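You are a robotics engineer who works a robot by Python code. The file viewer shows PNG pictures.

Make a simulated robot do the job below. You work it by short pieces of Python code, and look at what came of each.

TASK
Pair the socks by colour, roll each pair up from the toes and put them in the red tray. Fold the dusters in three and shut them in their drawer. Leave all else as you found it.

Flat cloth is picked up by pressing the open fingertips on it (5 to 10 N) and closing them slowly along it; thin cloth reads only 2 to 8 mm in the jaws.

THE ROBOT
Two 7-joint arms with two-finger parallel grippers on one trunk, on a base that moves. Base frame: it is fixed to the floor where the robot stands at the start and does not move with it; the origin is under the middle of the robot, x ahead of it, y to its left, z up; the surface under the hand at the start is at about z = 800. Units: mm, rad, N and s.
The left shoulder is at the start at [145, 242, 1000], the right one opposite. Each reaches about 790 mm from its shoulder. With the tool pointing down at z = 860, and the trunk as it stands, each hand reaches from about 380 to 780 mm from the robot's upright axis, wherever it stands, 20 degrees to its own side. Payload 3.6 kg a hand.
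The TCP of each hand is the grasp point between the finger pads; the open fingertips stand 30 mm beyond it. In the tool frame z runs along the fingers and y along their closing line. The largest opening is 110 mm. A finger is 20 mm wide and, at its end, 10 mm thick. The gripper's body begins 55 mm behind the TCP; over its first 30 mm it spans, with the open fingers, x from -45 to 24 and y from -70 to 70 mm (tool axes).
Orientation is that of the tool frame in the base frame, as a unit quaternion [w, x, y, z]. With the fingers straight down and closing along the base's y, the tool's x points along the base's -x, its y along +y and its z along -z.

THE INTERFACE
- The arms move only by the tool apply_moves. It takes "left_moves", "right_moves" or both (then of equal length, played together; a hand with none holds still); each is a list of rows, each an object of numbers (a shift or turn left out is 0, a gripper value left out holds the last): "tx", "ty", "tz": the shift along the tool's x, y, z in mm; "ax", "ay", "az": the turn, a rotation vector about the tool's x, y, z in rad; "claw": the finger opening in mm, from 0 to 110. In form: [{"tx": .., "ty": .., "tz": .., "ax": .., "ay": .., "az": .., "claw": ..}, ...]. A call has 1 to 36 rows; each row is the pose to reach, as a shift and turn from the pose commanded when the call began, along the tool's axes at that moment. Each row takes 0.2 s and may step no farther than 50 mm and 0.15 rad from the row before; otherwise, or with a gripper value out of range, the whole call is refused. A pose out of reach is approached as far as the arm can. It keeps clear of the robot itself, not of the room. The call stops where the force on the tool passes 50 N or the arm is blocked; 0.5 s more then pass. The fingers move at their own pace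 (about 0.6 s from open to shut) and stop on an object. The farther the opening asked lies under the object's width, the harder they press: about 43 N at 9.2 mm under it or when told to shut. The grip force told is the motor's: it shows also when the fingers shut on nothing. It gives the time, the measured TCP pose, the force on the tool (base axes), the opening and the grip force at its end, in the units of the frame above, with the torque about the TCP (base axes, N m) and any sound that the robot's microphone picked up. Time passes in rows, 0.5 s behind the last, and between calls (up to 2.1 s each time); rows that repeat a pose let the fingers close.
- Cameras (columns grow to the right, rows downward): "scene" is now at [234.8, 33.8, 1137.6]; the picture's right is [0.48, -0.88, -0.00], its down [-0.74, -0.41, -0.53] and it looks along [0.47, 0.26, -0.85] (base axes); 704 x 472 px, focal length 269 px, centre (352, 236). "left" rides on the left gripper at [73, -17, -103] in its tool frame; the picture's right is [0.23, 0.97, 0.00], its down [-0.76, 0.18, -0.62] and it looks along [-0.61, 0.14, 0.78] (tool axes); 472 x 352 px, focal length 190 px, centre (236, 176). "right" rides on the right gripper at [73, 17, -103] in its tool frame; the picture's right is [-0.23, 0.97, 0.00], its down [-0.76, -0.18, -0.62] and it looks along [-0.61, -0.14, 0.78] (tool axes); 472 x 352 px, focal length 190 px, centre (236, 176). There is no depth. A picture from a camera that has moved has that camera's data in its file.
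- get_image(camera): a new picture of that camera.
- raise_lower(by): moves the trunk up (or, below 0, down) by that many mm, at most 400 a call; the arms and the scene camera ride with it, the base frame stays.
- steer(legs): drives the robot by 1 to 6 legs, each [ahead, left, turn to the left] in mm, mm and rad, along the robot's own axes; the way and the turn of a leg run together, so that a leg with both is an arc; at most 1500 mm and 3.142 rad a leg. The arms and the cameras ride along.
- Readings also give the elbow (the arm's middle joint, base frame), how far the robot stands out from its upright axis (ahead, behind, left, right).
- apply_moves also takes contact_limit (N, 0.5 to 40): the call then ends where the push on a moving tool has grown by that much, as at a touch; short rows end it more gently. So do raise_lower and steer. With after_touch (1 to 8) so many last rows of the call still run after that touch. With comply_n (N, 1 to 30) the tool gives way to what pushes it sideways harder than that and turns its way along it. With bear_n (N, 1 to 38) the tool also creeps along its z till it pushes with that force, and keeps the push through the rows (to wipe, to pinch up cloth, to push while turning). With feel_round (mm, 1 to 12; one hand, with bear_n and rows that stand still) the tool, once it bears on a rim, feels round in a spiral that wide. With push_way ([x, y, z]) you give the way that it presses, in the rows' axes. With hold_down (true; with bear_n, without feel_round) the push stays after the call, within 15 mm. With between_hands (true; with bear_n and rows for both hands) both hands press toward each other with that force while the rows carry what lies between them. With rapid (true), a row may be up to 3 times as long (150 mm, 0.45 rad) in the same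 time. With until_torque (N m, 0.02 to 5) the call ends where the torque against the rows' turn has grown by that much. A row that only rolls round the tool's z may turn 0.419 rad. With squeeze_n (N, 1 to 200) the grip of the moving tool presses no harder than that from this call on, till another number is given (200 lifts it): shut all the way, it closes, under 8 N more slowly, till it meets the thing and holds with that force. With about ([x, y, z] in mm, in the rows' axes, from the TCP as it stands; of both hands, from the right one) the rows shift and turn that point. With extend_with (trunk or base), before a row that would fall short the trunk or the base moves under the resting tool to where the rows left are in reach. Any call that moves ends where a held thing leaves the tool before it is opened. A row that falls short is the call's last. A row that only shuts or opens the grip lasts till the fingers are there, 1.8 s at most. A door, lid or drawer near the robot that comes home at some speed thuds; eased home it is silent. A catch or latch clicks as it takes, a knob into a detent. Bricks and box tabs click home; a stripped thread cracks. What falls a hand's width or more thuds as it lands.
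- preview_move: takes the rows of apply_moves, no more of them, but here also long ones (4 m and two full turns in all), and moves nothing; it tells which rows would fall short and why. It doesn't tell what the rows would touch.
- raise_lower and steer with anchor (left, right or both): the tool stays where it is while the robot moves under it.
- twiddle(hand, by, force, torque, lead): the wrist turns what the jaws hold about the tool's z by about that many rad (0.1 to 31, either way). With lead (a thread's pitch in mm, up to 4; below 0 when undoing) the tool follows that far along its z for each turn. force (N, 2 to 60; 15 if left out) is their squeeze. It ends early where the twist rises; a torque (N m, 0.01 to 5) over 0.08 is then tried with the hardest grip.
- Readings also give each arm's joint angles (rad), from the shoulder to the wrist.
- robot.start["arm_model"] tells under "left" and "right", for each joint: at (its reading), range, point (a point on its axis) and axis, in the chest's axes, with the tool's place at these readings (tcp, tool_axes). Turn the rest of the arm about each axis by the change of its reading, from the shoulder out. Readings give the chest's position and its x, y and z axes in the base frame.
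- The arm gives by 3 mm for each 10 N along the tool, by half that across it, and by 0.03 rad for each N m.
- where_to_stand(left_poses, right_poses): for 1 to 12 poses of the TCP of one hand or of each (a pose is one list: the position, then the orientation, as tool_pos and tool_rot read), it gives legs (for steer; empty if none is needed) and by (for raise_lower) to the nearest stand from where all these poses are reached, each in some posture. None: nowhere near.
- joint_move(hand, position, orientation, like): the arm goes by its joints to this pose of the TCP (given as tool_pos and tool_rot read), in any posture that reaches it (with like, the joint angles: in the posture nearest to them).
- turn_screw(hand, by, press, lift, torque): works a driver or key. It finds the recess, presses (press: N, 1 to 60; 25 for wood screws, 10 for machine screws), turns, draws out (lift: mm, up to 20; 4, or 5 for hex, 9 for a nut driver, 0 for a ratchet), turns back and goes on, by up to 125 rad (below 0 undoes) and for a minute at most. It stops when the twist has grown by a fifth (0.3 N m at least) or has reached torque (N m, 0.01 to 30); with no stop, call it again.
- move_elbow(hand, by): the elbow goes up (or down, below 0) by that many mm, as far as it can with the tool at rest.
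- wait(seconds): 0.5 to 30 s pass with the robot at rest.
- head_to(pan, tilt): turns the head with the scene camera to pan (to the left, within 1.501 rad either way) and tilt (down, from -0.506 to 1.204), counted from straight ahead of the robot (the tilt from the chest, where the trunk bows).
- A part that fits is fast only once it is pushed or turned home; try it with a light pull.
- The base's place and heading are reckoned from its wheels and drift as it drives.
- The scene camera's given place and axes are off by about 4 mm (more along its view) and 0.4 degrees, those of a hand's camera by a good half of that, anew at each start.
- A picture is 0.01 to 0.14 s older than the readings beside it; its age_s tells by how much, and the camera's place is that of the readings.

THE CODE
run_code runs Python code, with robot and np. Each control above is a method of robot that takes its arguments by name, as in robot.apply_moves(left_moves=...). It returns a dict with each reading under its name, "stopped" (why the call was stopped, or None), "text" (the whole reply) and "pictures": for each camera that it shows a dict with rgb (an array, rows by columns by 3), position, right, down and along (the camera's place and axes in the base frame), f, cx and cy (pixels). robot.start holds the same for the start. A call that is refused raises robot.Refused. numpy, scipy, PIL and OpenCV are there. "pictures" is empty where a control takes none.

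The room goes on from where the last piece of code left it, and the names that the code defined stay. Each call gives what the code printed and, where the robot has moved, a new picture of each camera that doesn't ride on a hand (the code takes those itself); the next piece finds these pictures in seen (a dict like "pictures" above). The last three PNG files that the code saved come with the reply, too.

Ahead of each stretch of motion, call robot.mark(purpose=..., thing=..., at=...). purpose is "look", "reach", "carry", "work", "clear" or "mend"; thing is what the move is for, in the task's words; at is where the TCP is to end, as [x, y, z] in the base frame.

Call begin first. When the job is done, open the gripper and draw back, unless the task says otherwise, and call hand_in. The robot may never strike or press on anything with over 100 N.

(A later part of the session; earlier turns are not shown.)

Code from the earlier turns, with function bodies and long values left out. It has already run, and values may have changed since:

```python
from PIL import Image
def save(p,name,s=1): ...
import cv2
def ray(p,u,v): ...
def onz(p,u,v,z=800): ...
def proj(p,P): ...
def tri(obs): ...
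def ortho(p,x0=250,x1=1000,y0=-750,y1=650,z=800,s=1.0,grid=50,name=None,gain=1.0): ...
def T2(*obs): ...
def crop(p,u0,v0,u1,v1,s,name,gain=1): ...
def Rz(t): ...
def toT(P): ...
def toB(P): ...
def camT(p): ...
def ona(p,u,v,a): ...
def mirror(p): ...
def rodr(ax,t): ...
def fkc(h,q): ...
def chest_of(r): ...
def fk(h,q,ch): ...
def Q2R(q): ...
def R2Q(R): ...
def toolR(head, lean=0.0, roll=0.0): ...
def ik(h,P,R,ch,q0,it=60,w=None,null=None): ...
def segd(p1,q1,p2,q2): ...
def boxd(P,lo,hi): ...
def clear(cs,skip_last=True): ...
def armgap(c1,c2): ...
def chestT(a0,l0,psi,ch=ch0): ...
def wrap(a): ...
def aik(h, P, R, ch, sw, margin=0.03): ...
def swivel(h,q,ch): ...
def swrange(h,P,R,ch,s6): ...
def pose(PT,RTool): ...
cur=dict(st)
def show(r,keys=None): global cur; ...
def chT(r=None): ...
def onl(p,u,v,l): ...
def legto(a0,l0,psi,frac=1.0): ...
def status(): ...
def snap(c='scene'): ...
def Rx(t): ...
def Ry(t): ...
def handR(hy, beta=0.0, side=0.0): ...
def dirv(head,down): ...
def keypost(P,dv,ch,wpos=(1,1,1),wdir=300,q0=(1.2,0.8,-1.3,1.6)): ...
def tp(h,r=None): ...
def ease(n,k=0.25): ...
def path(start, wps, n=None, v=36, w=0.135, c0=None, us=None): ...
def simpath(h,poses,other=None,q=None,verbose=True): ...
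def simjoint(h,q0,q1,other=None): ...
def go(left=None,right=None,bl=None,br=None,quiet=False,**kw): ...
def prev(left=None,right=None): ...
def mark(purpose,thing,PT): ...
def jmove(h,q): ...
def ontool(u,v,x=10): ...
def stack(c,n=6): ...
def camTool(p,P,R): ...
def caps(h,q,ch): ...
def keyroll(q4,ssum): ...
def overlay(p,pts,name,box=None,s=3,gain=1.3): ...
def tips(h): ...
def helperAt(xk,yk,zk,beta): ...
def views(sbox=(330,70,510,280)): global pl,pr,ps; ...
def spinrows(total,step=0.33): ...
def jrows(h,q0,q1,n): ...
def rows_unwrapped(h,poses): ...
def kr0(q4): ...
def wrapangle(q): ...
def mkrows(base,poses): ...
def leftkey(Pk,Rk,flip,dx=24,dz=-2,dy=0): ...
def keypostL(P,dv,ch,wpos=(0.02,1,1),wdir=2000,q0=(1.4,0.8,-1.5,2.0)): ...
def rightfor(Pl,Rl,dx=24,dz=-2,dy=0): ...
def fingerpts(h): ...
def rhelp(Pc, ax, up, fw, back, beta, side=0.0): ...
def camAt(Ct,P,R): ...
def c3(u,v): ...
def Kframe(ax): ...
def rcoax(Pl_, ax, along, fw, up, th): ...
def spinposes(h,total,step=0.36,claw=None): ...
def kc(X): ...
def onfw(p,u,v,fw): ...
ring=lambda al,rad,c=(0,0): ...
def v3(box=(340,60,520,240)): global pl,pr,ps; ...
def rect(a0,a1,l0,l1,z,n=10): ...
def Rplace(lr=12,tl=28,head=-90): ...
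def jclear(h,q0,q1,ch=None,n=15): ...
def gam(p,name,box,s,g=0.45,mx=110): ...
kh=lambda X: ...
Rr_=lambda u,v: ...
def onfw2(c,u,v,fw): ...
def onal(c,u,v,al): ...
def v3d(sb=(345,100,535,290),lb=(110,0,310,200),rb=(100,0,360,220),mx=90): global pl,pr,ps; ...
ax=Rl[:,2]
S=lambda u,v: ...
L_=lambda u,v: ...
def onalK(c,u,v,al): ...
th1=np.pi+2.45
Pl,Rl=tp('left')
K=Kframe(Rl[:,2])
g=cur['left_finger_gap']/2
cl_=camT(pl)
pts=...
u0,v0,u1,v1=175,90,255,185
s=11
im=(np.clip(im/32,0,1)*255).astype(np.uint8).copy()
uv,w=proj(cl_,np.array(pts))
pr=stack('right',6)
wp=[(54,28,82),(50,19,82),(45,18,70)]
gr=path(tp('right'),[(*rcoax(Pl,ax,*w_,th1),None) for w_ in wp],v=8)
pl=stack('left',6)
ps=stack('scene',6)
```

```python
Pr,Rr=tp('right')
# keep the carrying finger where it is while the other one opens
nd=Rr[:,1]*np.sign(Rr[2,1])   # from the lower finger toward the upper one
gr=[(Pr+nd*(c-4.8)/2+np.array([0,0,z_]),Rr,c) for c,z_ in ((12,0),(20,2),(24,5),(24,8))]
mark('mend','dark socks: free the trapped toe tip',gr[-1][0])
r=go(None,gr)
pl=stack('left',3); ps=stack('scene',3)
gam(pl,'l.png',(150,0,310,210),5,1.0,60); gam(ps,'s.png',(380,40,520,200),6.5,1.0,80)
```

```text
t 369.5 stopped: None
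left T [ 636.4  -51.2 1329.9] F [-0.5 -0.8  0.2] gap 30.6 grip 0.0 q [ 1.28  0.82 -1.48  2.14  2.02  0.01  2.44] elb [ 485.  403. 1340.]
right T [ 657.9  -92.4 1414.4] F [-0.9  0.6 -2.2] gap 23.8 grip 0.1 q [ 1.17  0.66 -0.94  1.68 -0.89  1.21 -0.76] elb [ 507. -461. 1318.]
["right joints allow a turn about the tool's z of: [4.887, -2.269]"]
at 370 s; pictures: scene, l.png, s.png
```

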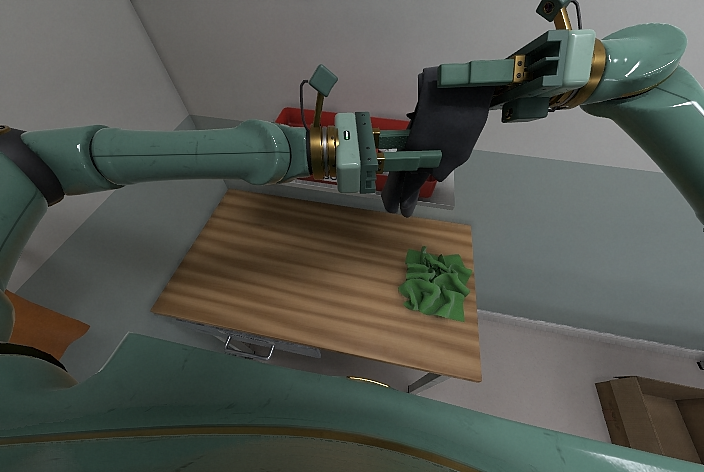

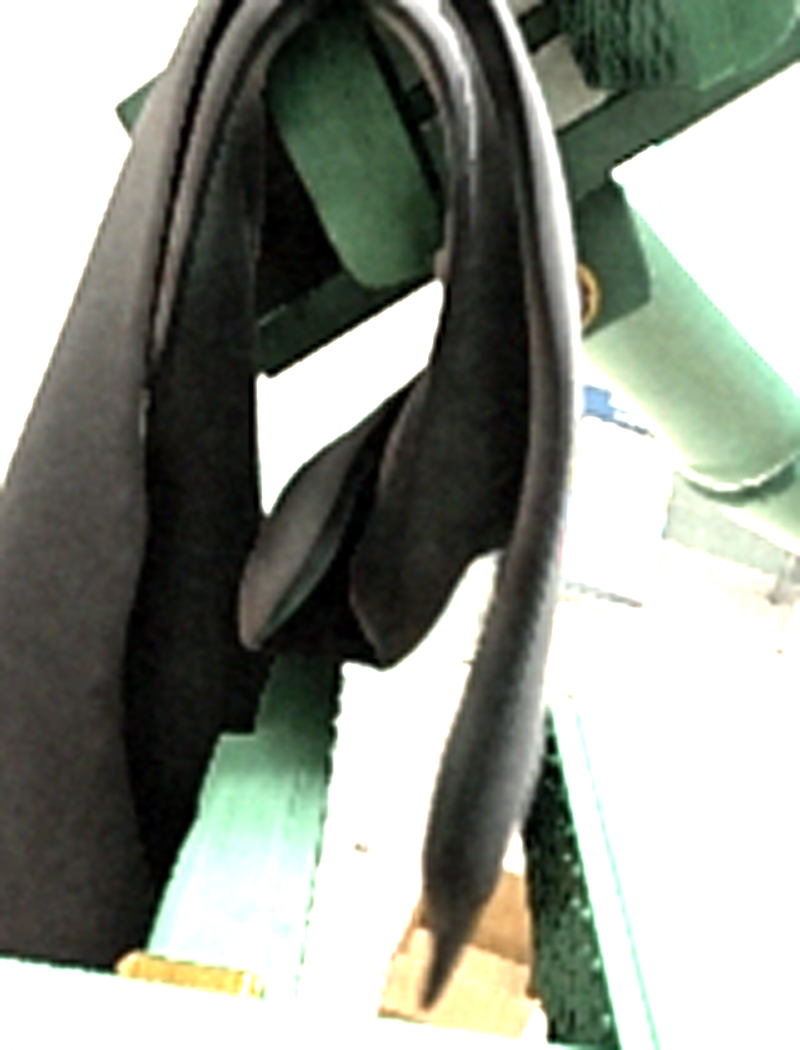

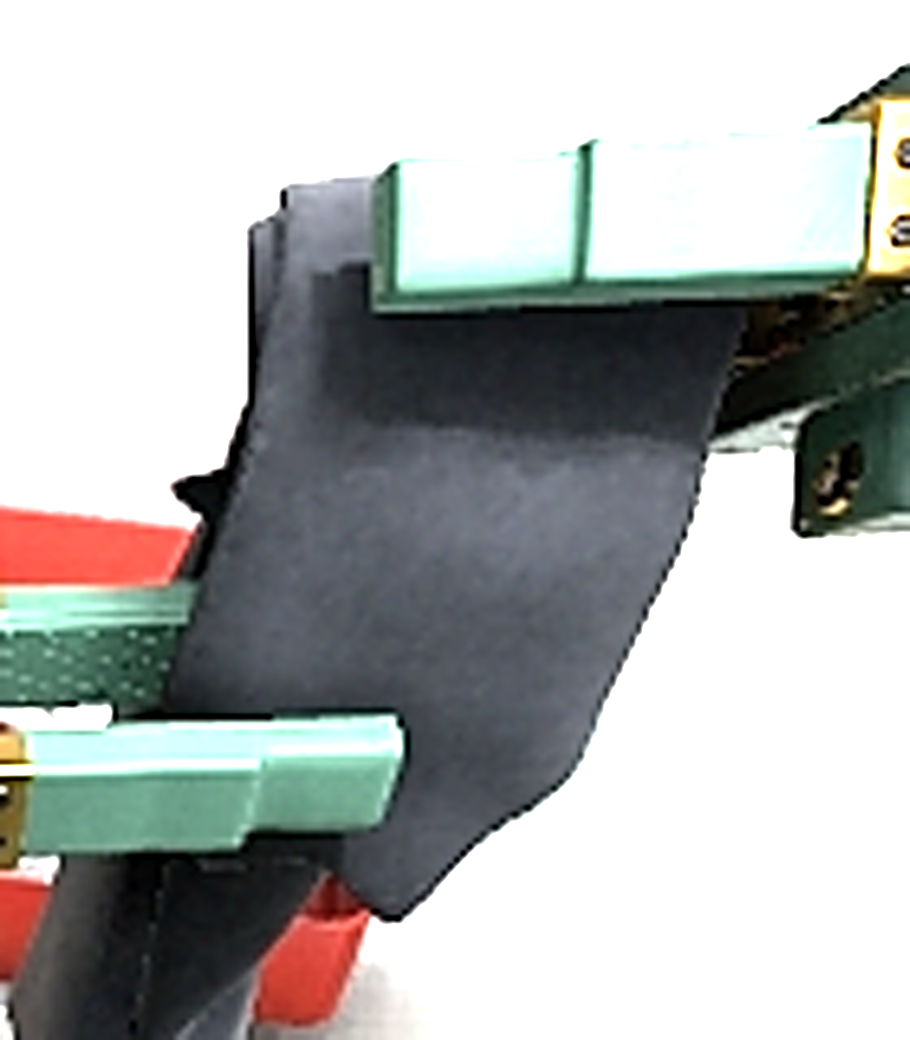

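```python
def rq(al,fw,up,th=th1,gap=24):
    P,R=rcoax(Pl,ax,al,fw,up,th); nd=R[:,1]*np.sign(R[2,1]); return P+nd*(gap-4.8)/2,R,None
print(kc(tp('right')[0]-nd*9.5))
gr=path(tp('right'),[rq(72,20,80),rq(99,26,62),rq(104,30,36)],v=13)
mark('mend','dark socks: open the folded toe',gr[-1][0])
r=go(None,gr)
pl=stack('left',8); ps=stack('scene',8)
gam(pl,'l.png',(170,40,290,200),7,1.0,60); gam(ps,'s.png',(410,70,530,210),7,1.0,70)
```

```text
[45.2 17.4 78.5]
t 372.5 stopped: None
left T [ 636.5  -51.3 1329.9] F [-0.4 -0.8  0.1] gap 30.6 grip 0.1 q [ 1.28  0.82 -1.49  2.14  2.02  0.01  2.44] elb [ 485.  403. 1340.]
right T [ 685.8 -145.8 1370.7] F [-1.   0.6 -1.7] gap 23.8 grip 0.0 q [ 1.1   0.72 -0.93  1.52 -0.91  1.44 -1.01] elb [ 492. -474. 1306.]
["right joints allow a turn about the tool's z of: [4.887, -2.094]"]
at 373 s; pictures: scene, l.png, s.png
```

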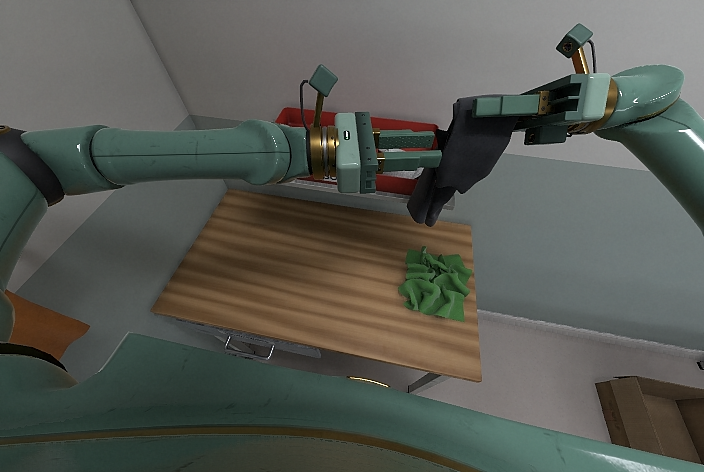

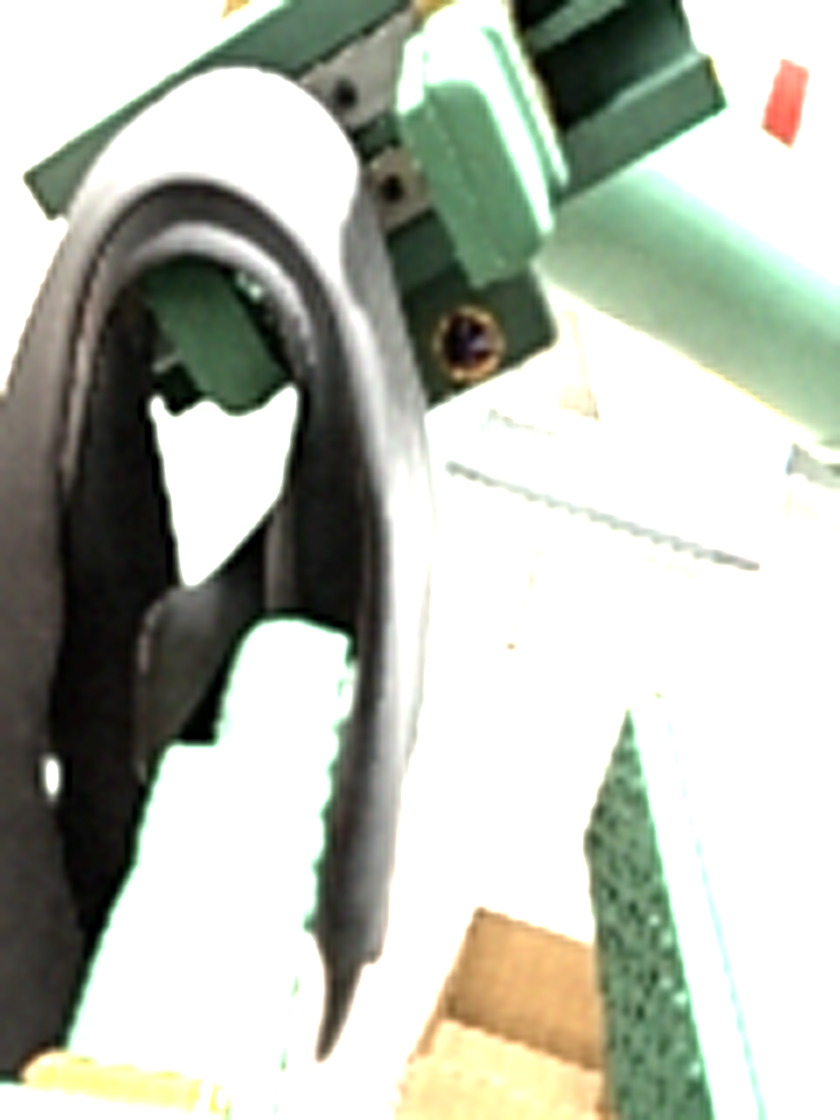

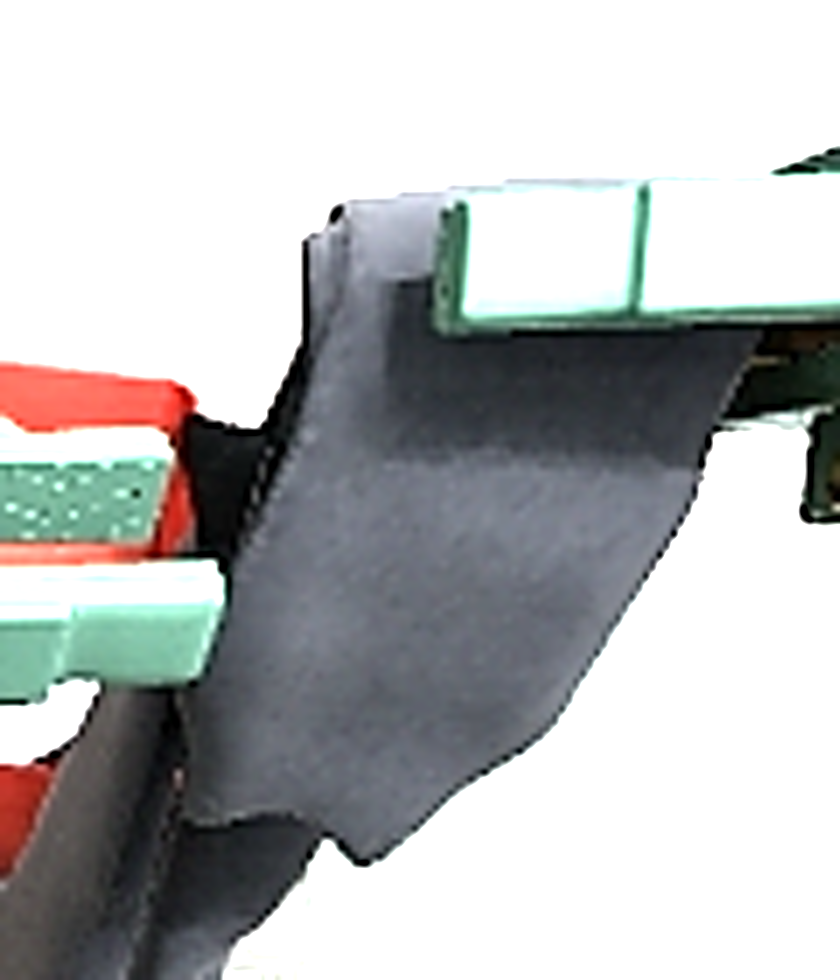

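```python
Pl,Rl=tp('left'); ax=Rl[:,2]; K=Kframe(ax)
pl=stack('left',14); ps=stack('scene',14); cs_,cl_=camT(ps),camT(pl)
S=lambda u,v:(cs_,410+u/7,70+v/7); L_=lambda u,v:(cl_,170+u/7,40+v/7)
for nm,o in dict(spA=[S(190,410),L_(145,780)],spB=[S(190,410),L_(160,605)],top=[S(312,240),L_(195,235)],D1sp=[S(195,820),L_(328,1055)],tip=[S(170,432),L_(350,635)]).items():
    X,e=tri(o); print(nm,kc(X),np.round(e,1))
def epi(c1,uv1,c2,name,box,s,mx,als=(30,40,50,60,70,80)):
    pass
for nm,uv in dict(b0=(305,380),b1=(285,490),b2=(272,550),b3=(275,610),D1a=(375,500),D1b=(372,700),fl1=(265,530),fl2=(190,588),fl3=(150,620),fl4=(145,775),leg=(62,600)).items():
    print(nm,[onalK(*L_(*uv),a_).tolist() for a_ in (42,52,65,80)])
def onfwK(c,u,v,fw):
    o=c['position']; d=ray(c,u,v); t=(fw-K[:,1]@(o-Pl))/(K[:,1]@d); return kc(o+t*d)
for nm,uv in dict(e1=(302,350),e2=(268,440),e3=(245,530),e4=(228,580),f1=(195,540),f2=(230,425)).items(): print(nm,[onfwK(*S(*uv),f).tolist() for f in (15,25,35,45)])
gam(pl,'l.png',(175,85,245,185),10,1.0,42); gam(ps,'s.png',(425,105,475,175),14,1.0,45)
```

```text
spA [35.7 38.4 -4.7] [10.9 10.9]
spB [38.5 36.8  6. ] [1.5 1.5]
top [53.5 38.6 39.9] [0.5 0.5]
D1sp [ 53.5   5.  -73.6] [0.2 0.2]
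tip [26.9 16.  14. ] [2.5 2.5]
b0 [[42.0, 24.3, 31.1], [52.0, 24.8, 28.1], [65.0, 25.4, 24.3], [80.0, 26.1, 20.0]]
b1 [[42.0, 24.6, 19.3], [52.0, 25.1, 15.5], [65.0, 25.8, 10.7], [80.0, 26.5, 5.1]]
b2 [[42.0, 25.1, 12.2], [52.0, 25.6, 8.0], [65.0, 26.3, 2.5], [80.0, 27.0, -3.8]]
b3 [[42.0, 23.7, 5.2], [52.0, 24.1, 0.5], [65.0, 24.7, -5.6], [80.0, 25.3, -12.7]]
D1a [[42.0, 14.9, 20.4], [52.0, 14.7, 16.8], [65.0, 14.5, 12.0], [80.0, 14.2, 6.5]]
D1b [[42.0, 10.6, -3.6], [52.0, 10.2, -8.9], [65.0, 9.5, -15.8], [80.0, 8.8, -23.8]]
fl1 [[42.0, 26.1, 14.3], [52.0, 26.7, 10.3], [65.0, 27.5, 5.0], [80.0, 28.4, -1.2]]
fl2 [[42.0, 33.5, 5.6], [52.0, 34.6, 1.0], [65.0, 36.1, -5.1], [80.0, 37.7, -12.1]]
fl3 [[42.0, 37.7, 0.7], [52.0, 39.0, -4.3], [65.0, 40.8, -10.9], [80.0, 42.9, -18.4]]
fl4 [[42.0, 36.4, -20.4], [52.0, 37.7, -26.9], [65.0, 39.4, -35.3], [80.0, 41.4, -45.0]]
leg [[42.0, 47.7, 0.8], [52.0, 49.8, -4.2], [65.0, 52.5, -10.7], [80.0, 55.6, -18.2]]
e1 [[47.2, 15.0, 33.1], [52.0, 25.0, 26.9], [56.7, 35.0, 20.8], [61.5, 45.0, 14.6]]
e2 [[46.4, 15.0, 15.0], [51.1, 25.0, 8.2], [55.8, 35.0, 1.4], [60.6, 45.0, -5.3]]
e3 [[47.7, 15.0, -4.9], [52.5, 25.0, -12.3], [57.2, 35.0, -19.7], [62.0, 45.0, -27.1]]
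e4 [[47.6, 15.0, -16.7], [52.4, 25.0, -24.5], [57.1, 35.0, -32.3], [61.9, 45.0, -40.1]]
f1 [[38.2, 15.0, -6.8], [42.7, 25.0, -14.3], [47.1, 35.0, -21.8], [51.6, 45.0, -29.2]]
f2 [[38.2, 15.0, 18.4], [42.6, 25.0, 11.8], [47.1, 35.0, 5.1], [51.5, 45.0, -1.5]]
at 373 s; pictures: l.png, s.png
```

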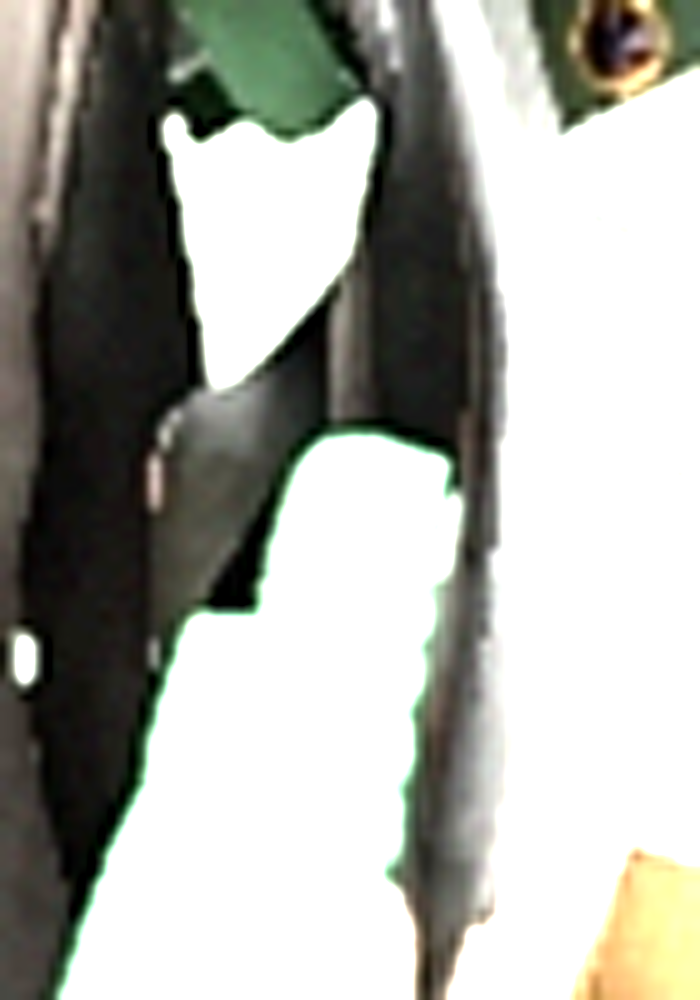

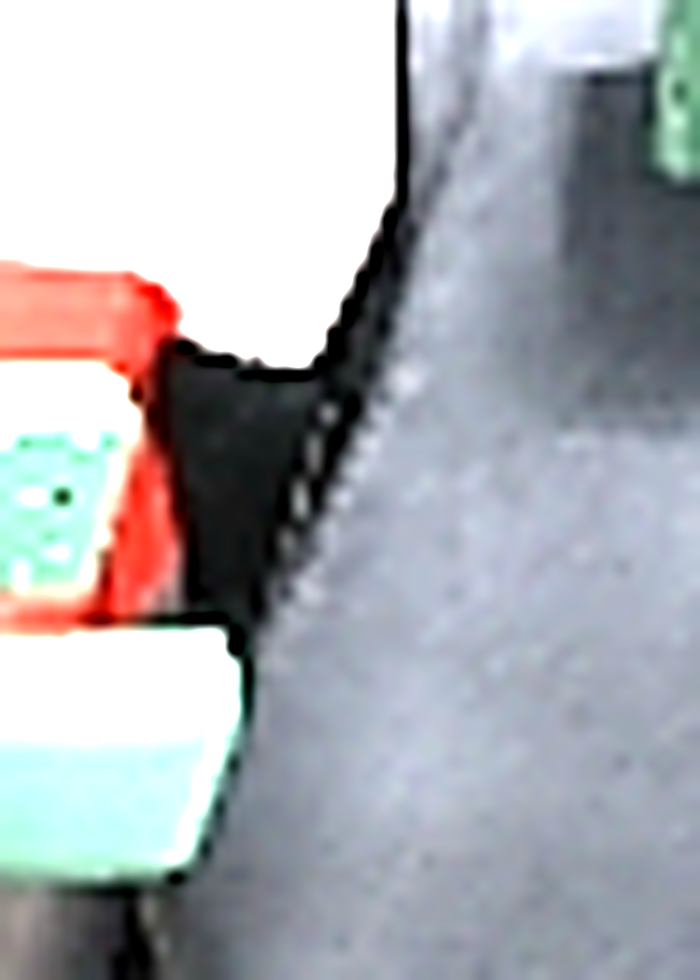

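```python
import inspect
v3d()
print(tp('left')[0],tp('right')[0],kc(tp('right')[0]),Pl,ax,K)
print(cur['left_joint angles'],cur['right_joint angles'])
```

```text
[ 636.48222167  -51.27993266 1329.9       ] [ 685.78112198 -145.84862954 1370.7       ] [104.   23.1  41. ] [ 636.48222167  -51.27993266 1329.9       ] [ 0.25901929 -0.96587018 -0.00195087] [[ 2.59019293e-01  9.65872015e-01  5.05314551e-04]
 [-9.65870177e-01  2.59019786e-01 -1.88429305e-03]
 [-1.95087240e-03 -0.00000000e+00  9.99998097e-01]]
[1.283, 0.815, -1.487, 2.138, 2.018, 0.007, 2.44] [1.1, 0.716, -0.927, 1.522, -0.906, 1.435, -1.011]
at 373 s; pictures: l.png, r.png, s.png
```

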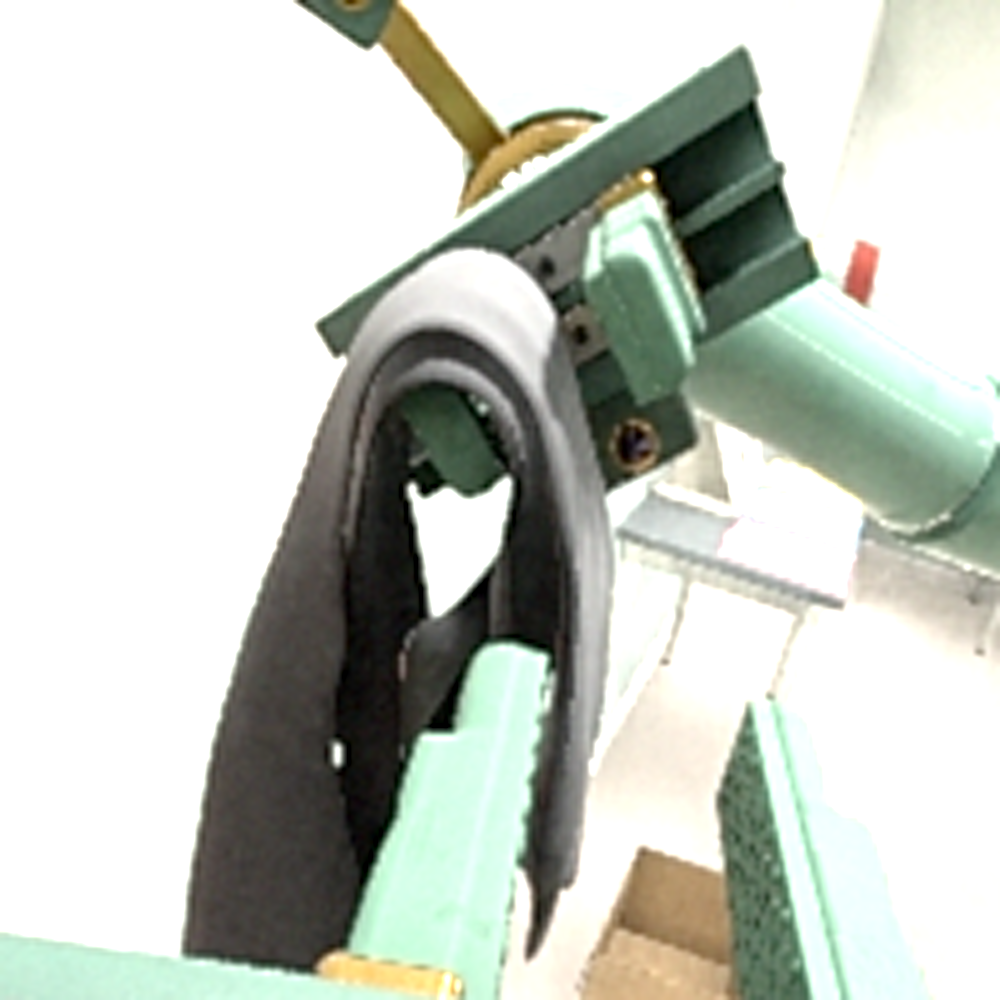

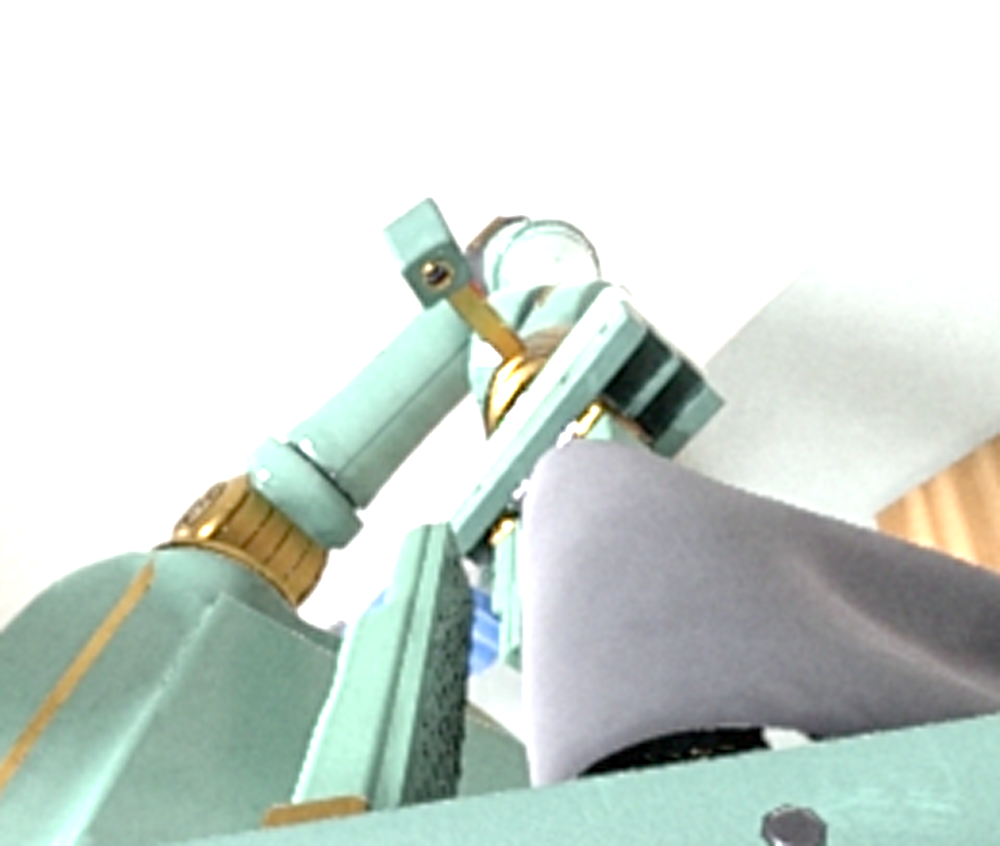

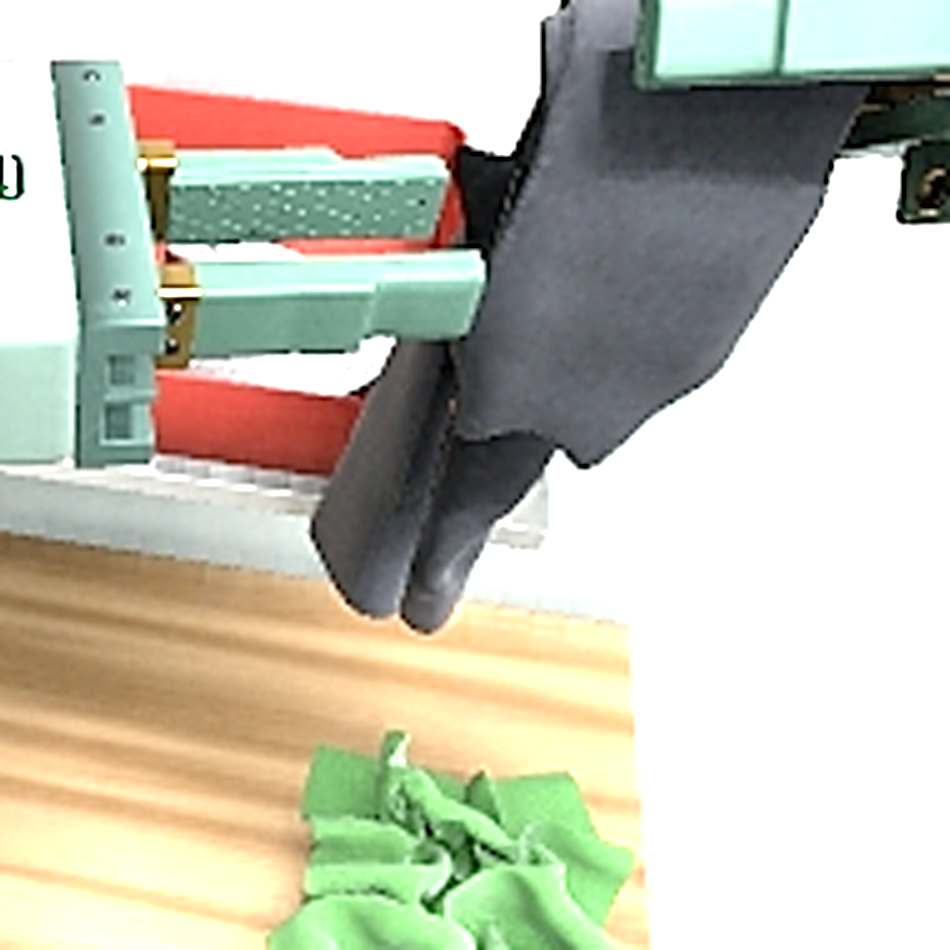

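```python
w=[rq(100,20,35),rq(88,18,35)]
mark('reach','dark socks',w[-1][0])
r=go(right=path(tp('right'),w,n=5))
v3d()
```

```text
t 374.7 stopped: None
left T [ 636.5  -51.3 1329.9] F [-0.4 -0.8  0. ] gap 30.6 grip 0.1 q [ 1.28  0.82 -1.49  2.14  2.02  0.01  2.44] elb [ 485.  403. 1340.]
right T [ 669.2 -133.7 1371.7] F [-1.   0.8 -2. ] gap 23.8 grip 0.0 q [ 1.07  0.73 -0.92  1.61 -0.89  1.35 -0.95] elb [ 487. -477. 1300.]
["right joints allow a turn about the tool's z of: [4.887, -2.094]"]
at 376 s; pictures: scene, l.png, r.png, s.png
```

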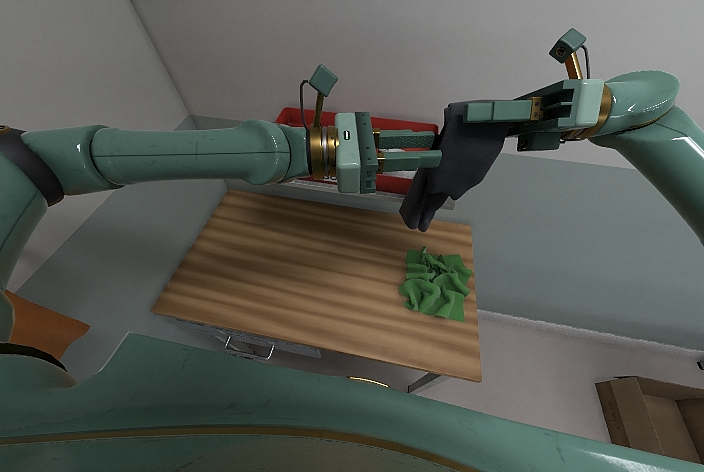

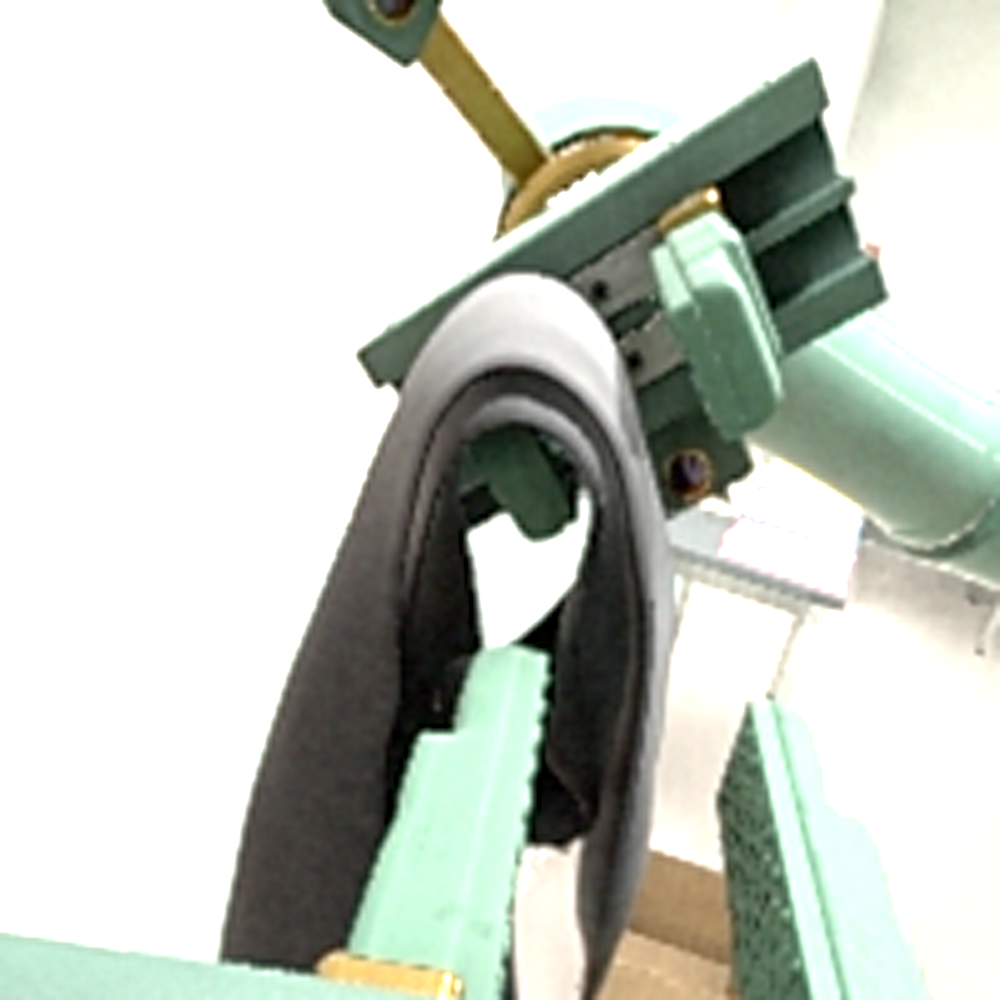

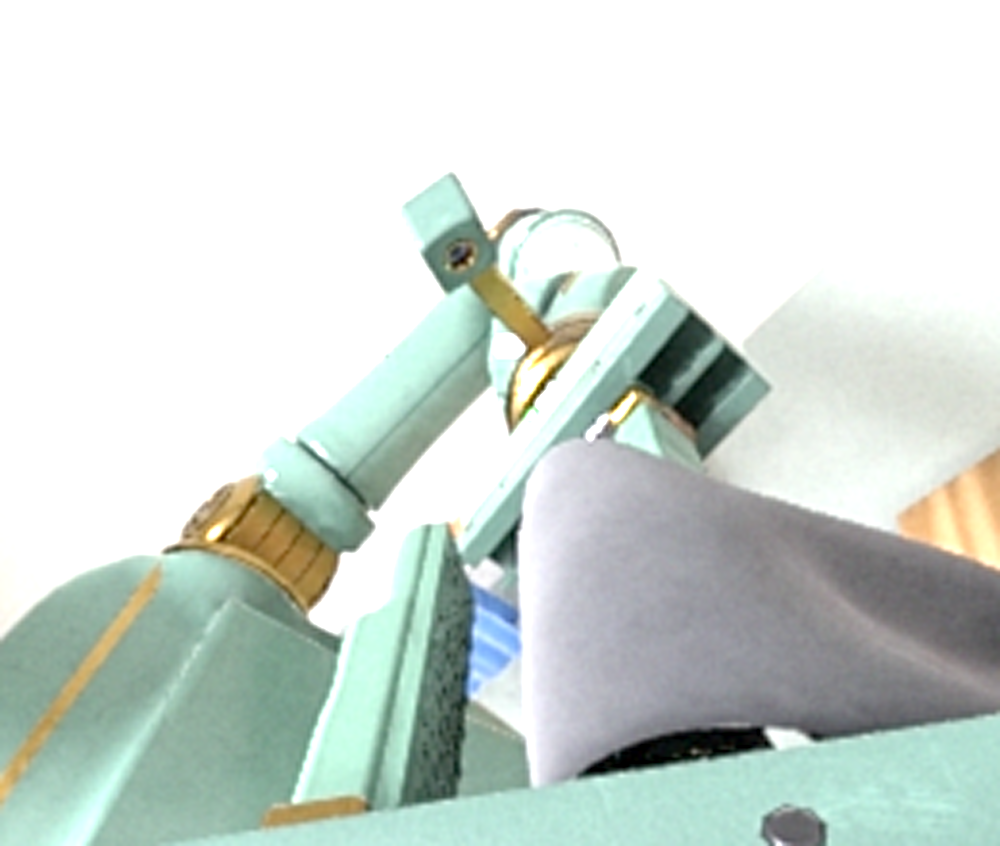

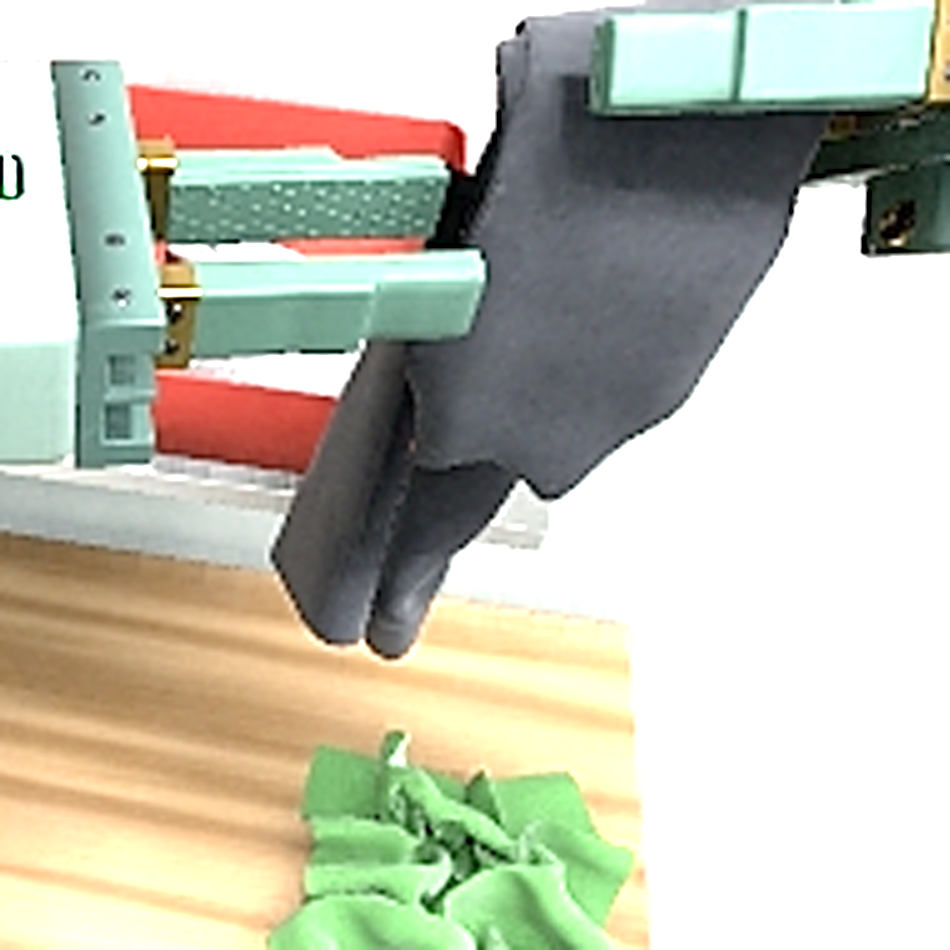

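```python
w=[rq(68,16.5,34)]
mark('reach','dark socks',w[-1][0])
r=go(right=path(tp('right'),w,n=4))
v3d()
```

```text
t 376.6 stopped: None
left T [ 636.5  -51.2 1329.9] F [-0.2 -0.6  0. ] gap 30.6 grip 0.0 q [ 1.28  0.82 -1.49  2.14  2.02  0.01  2.44] elb [ 485.  403. 1340.]
right T [ 662.9 -114.3 1369.7] F [-1.2  0.7 -2.2] gap 23.8 grip 0.1 q [ 1.07  0.7  -0.93  1.65 -0.9   1.29 -0.91] elb [ 491. -470. 1297.]
["right joints allow a turn about the tool's z of: [4.887, -2.269]"]
at 377 s; pictures: scene, l.png, r.png, s.png
```

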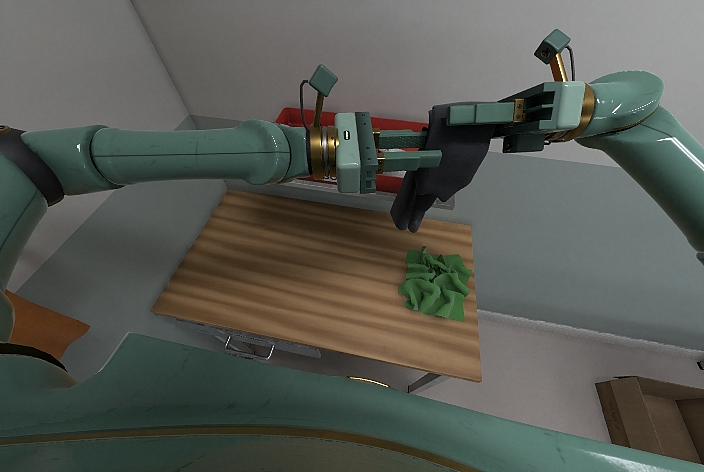

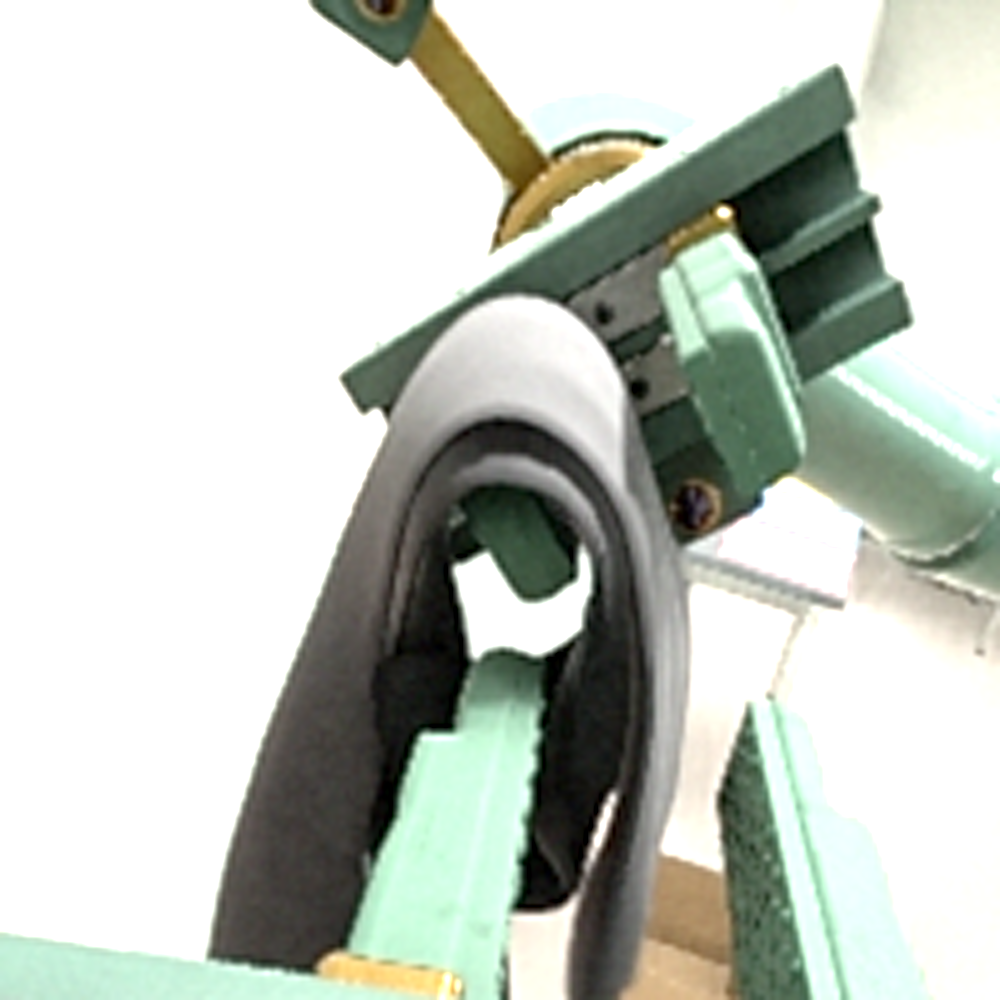

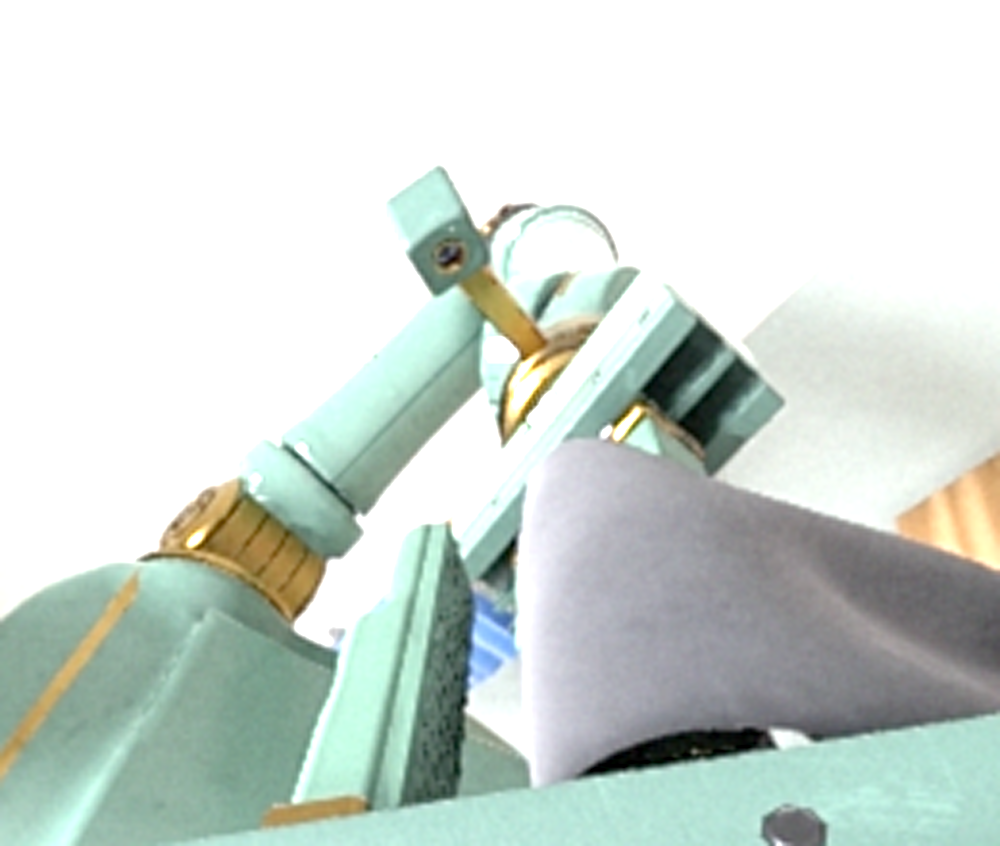

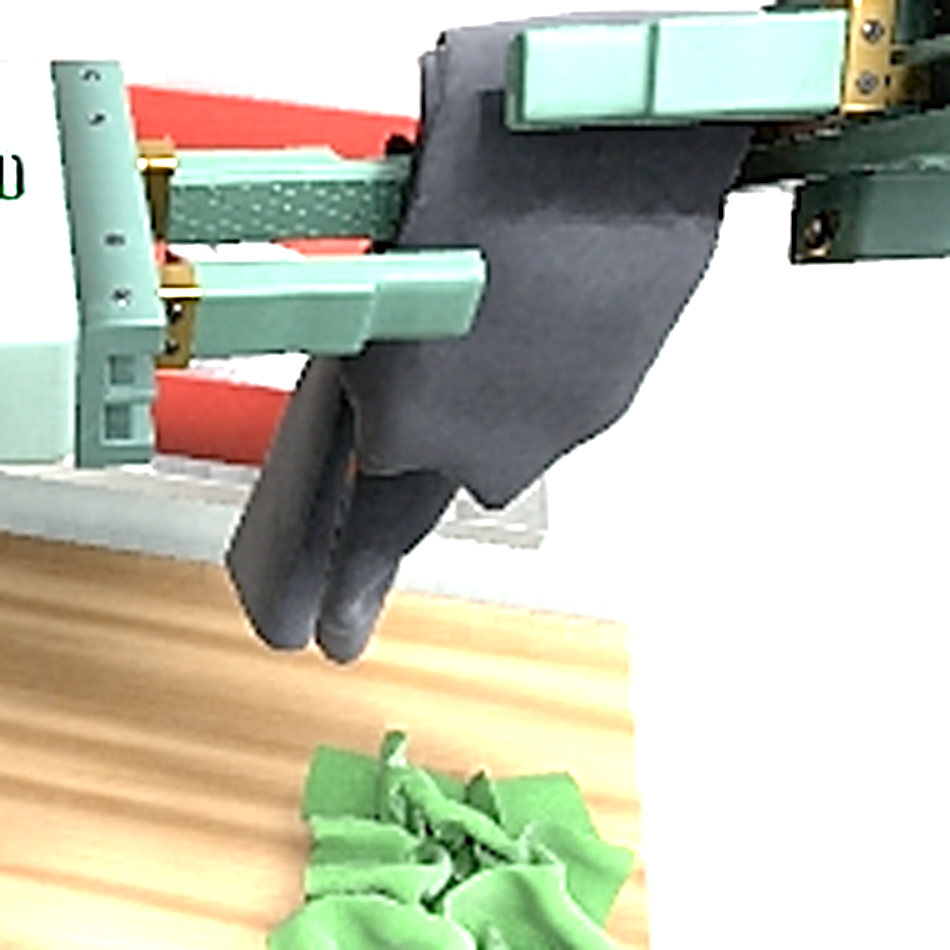

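```python
pl=stack('left',8)
gam(pl,'l.png',(170,80,270,200),9,0.7,50)
cl=camT(pl)
for (u,v) in [(385,655),(590,620),(545,655),(520,905),(570,880)]:
    uu=110+u/5; vv=v/5
    print((u,v),[onalK(cl,uu,vv,a) for a in (5,20,40,60)])
```

```text
(385, 655) [array([ 5., 35., 17.]), array([20. , 37.4,  9.2]), array([40. , 40.7, -1.2]), array([ 60. ,  43.9, -11.7])]
(590, 620) [array([ 5. , 11.6, 27.2]), array([20. , 10.8, 20.7]), array([40. ,  9.6, 12.2]), array([60. ,  8.5,  3.6])]
(545, 655) [array([ 5. , 16. , 21.5]), array([20. , 15.8, 14.3]), array([40. , 15.5,  4.7]), array([60. , 15.2, -4.9])]
(520, 905) [array([  5. ,  12.6, -18.6]), array([ 20. ,  12. , -31.4]), array([ 40. ,  11. , -48.5]), array([ 60. ,  10.1, -65.5])]
(570, 880) [array([  5. ,   6.3, -12.3]), array([ 20. ,   4.8, -24.2]), array([ 40. ,   2.7, -40.1]), array([ 60. ,   0.6, -55.9])]
at 377 s; pictures: l.png
```

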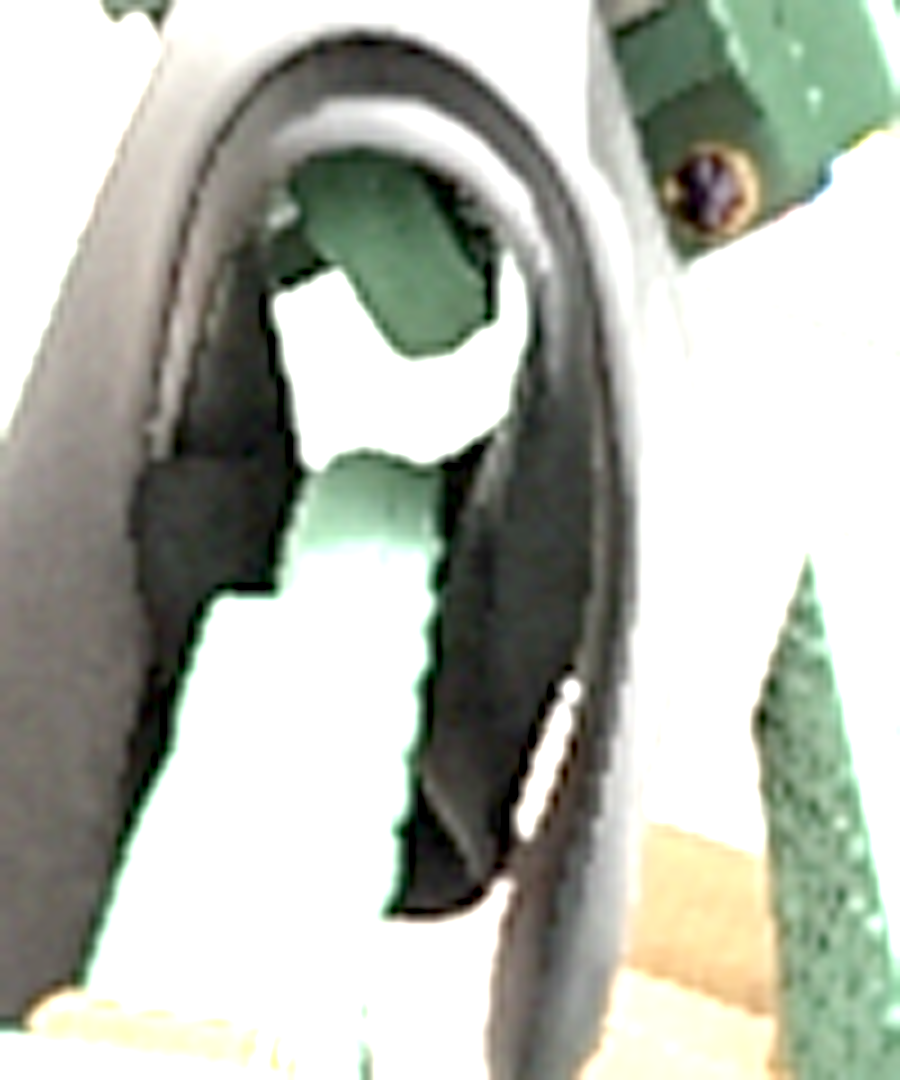

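```python
def rqc(al,fw,up,th=th1,claw=2):
    P,R=rcoax(Pl,ax,al,fw,up,th); return P,R,claw
a0=rq(68,16.5,34); 
rows=[]
for s in (0.33,0.66,1,1,1):
    g=24+(4.8-24)*s
    P,R,_=rq(68-4*s,16.5,34,gap=g); rows.append((P,R,max(2,g-3*s)))
P1=rows[-1]
w=[rqc(52,15,42)]
rows+= [(p,R,2) for p,R,_ in path(P1[:2],w,n=4)]
mark('work','dark socks',w[-1][0])
r=go(right=rows,squeeze_n=12)
v3d()
gam(pl,'r.png',(170,80,270,200),9,0.7,50)
```

```text
t 379.8 stopped: None
left T [ 636.4  -51.2 1329.9] F [-0.2 -0.7  0.1] gap 30.6 grip 0.1 q [ 1.28  0.82 -1.48  2.14  2.02  0.01  2.44] elb [ 485.  403. 1340.]
right T [ 664.5  -97.5 1371.6] F [-0.6  0.8 -2.3] gap 5.0 grip 12.9 q [ 1.08  0.66 -0.94  1.64 -0.91  1.26 -0.88] elb [ 499. -460. 1297.]
["right joints allow a turn about the tool's z of: [4.887, -2.269]"]
at 381 s; pictures: scene, l.png, s.png, r.png
```

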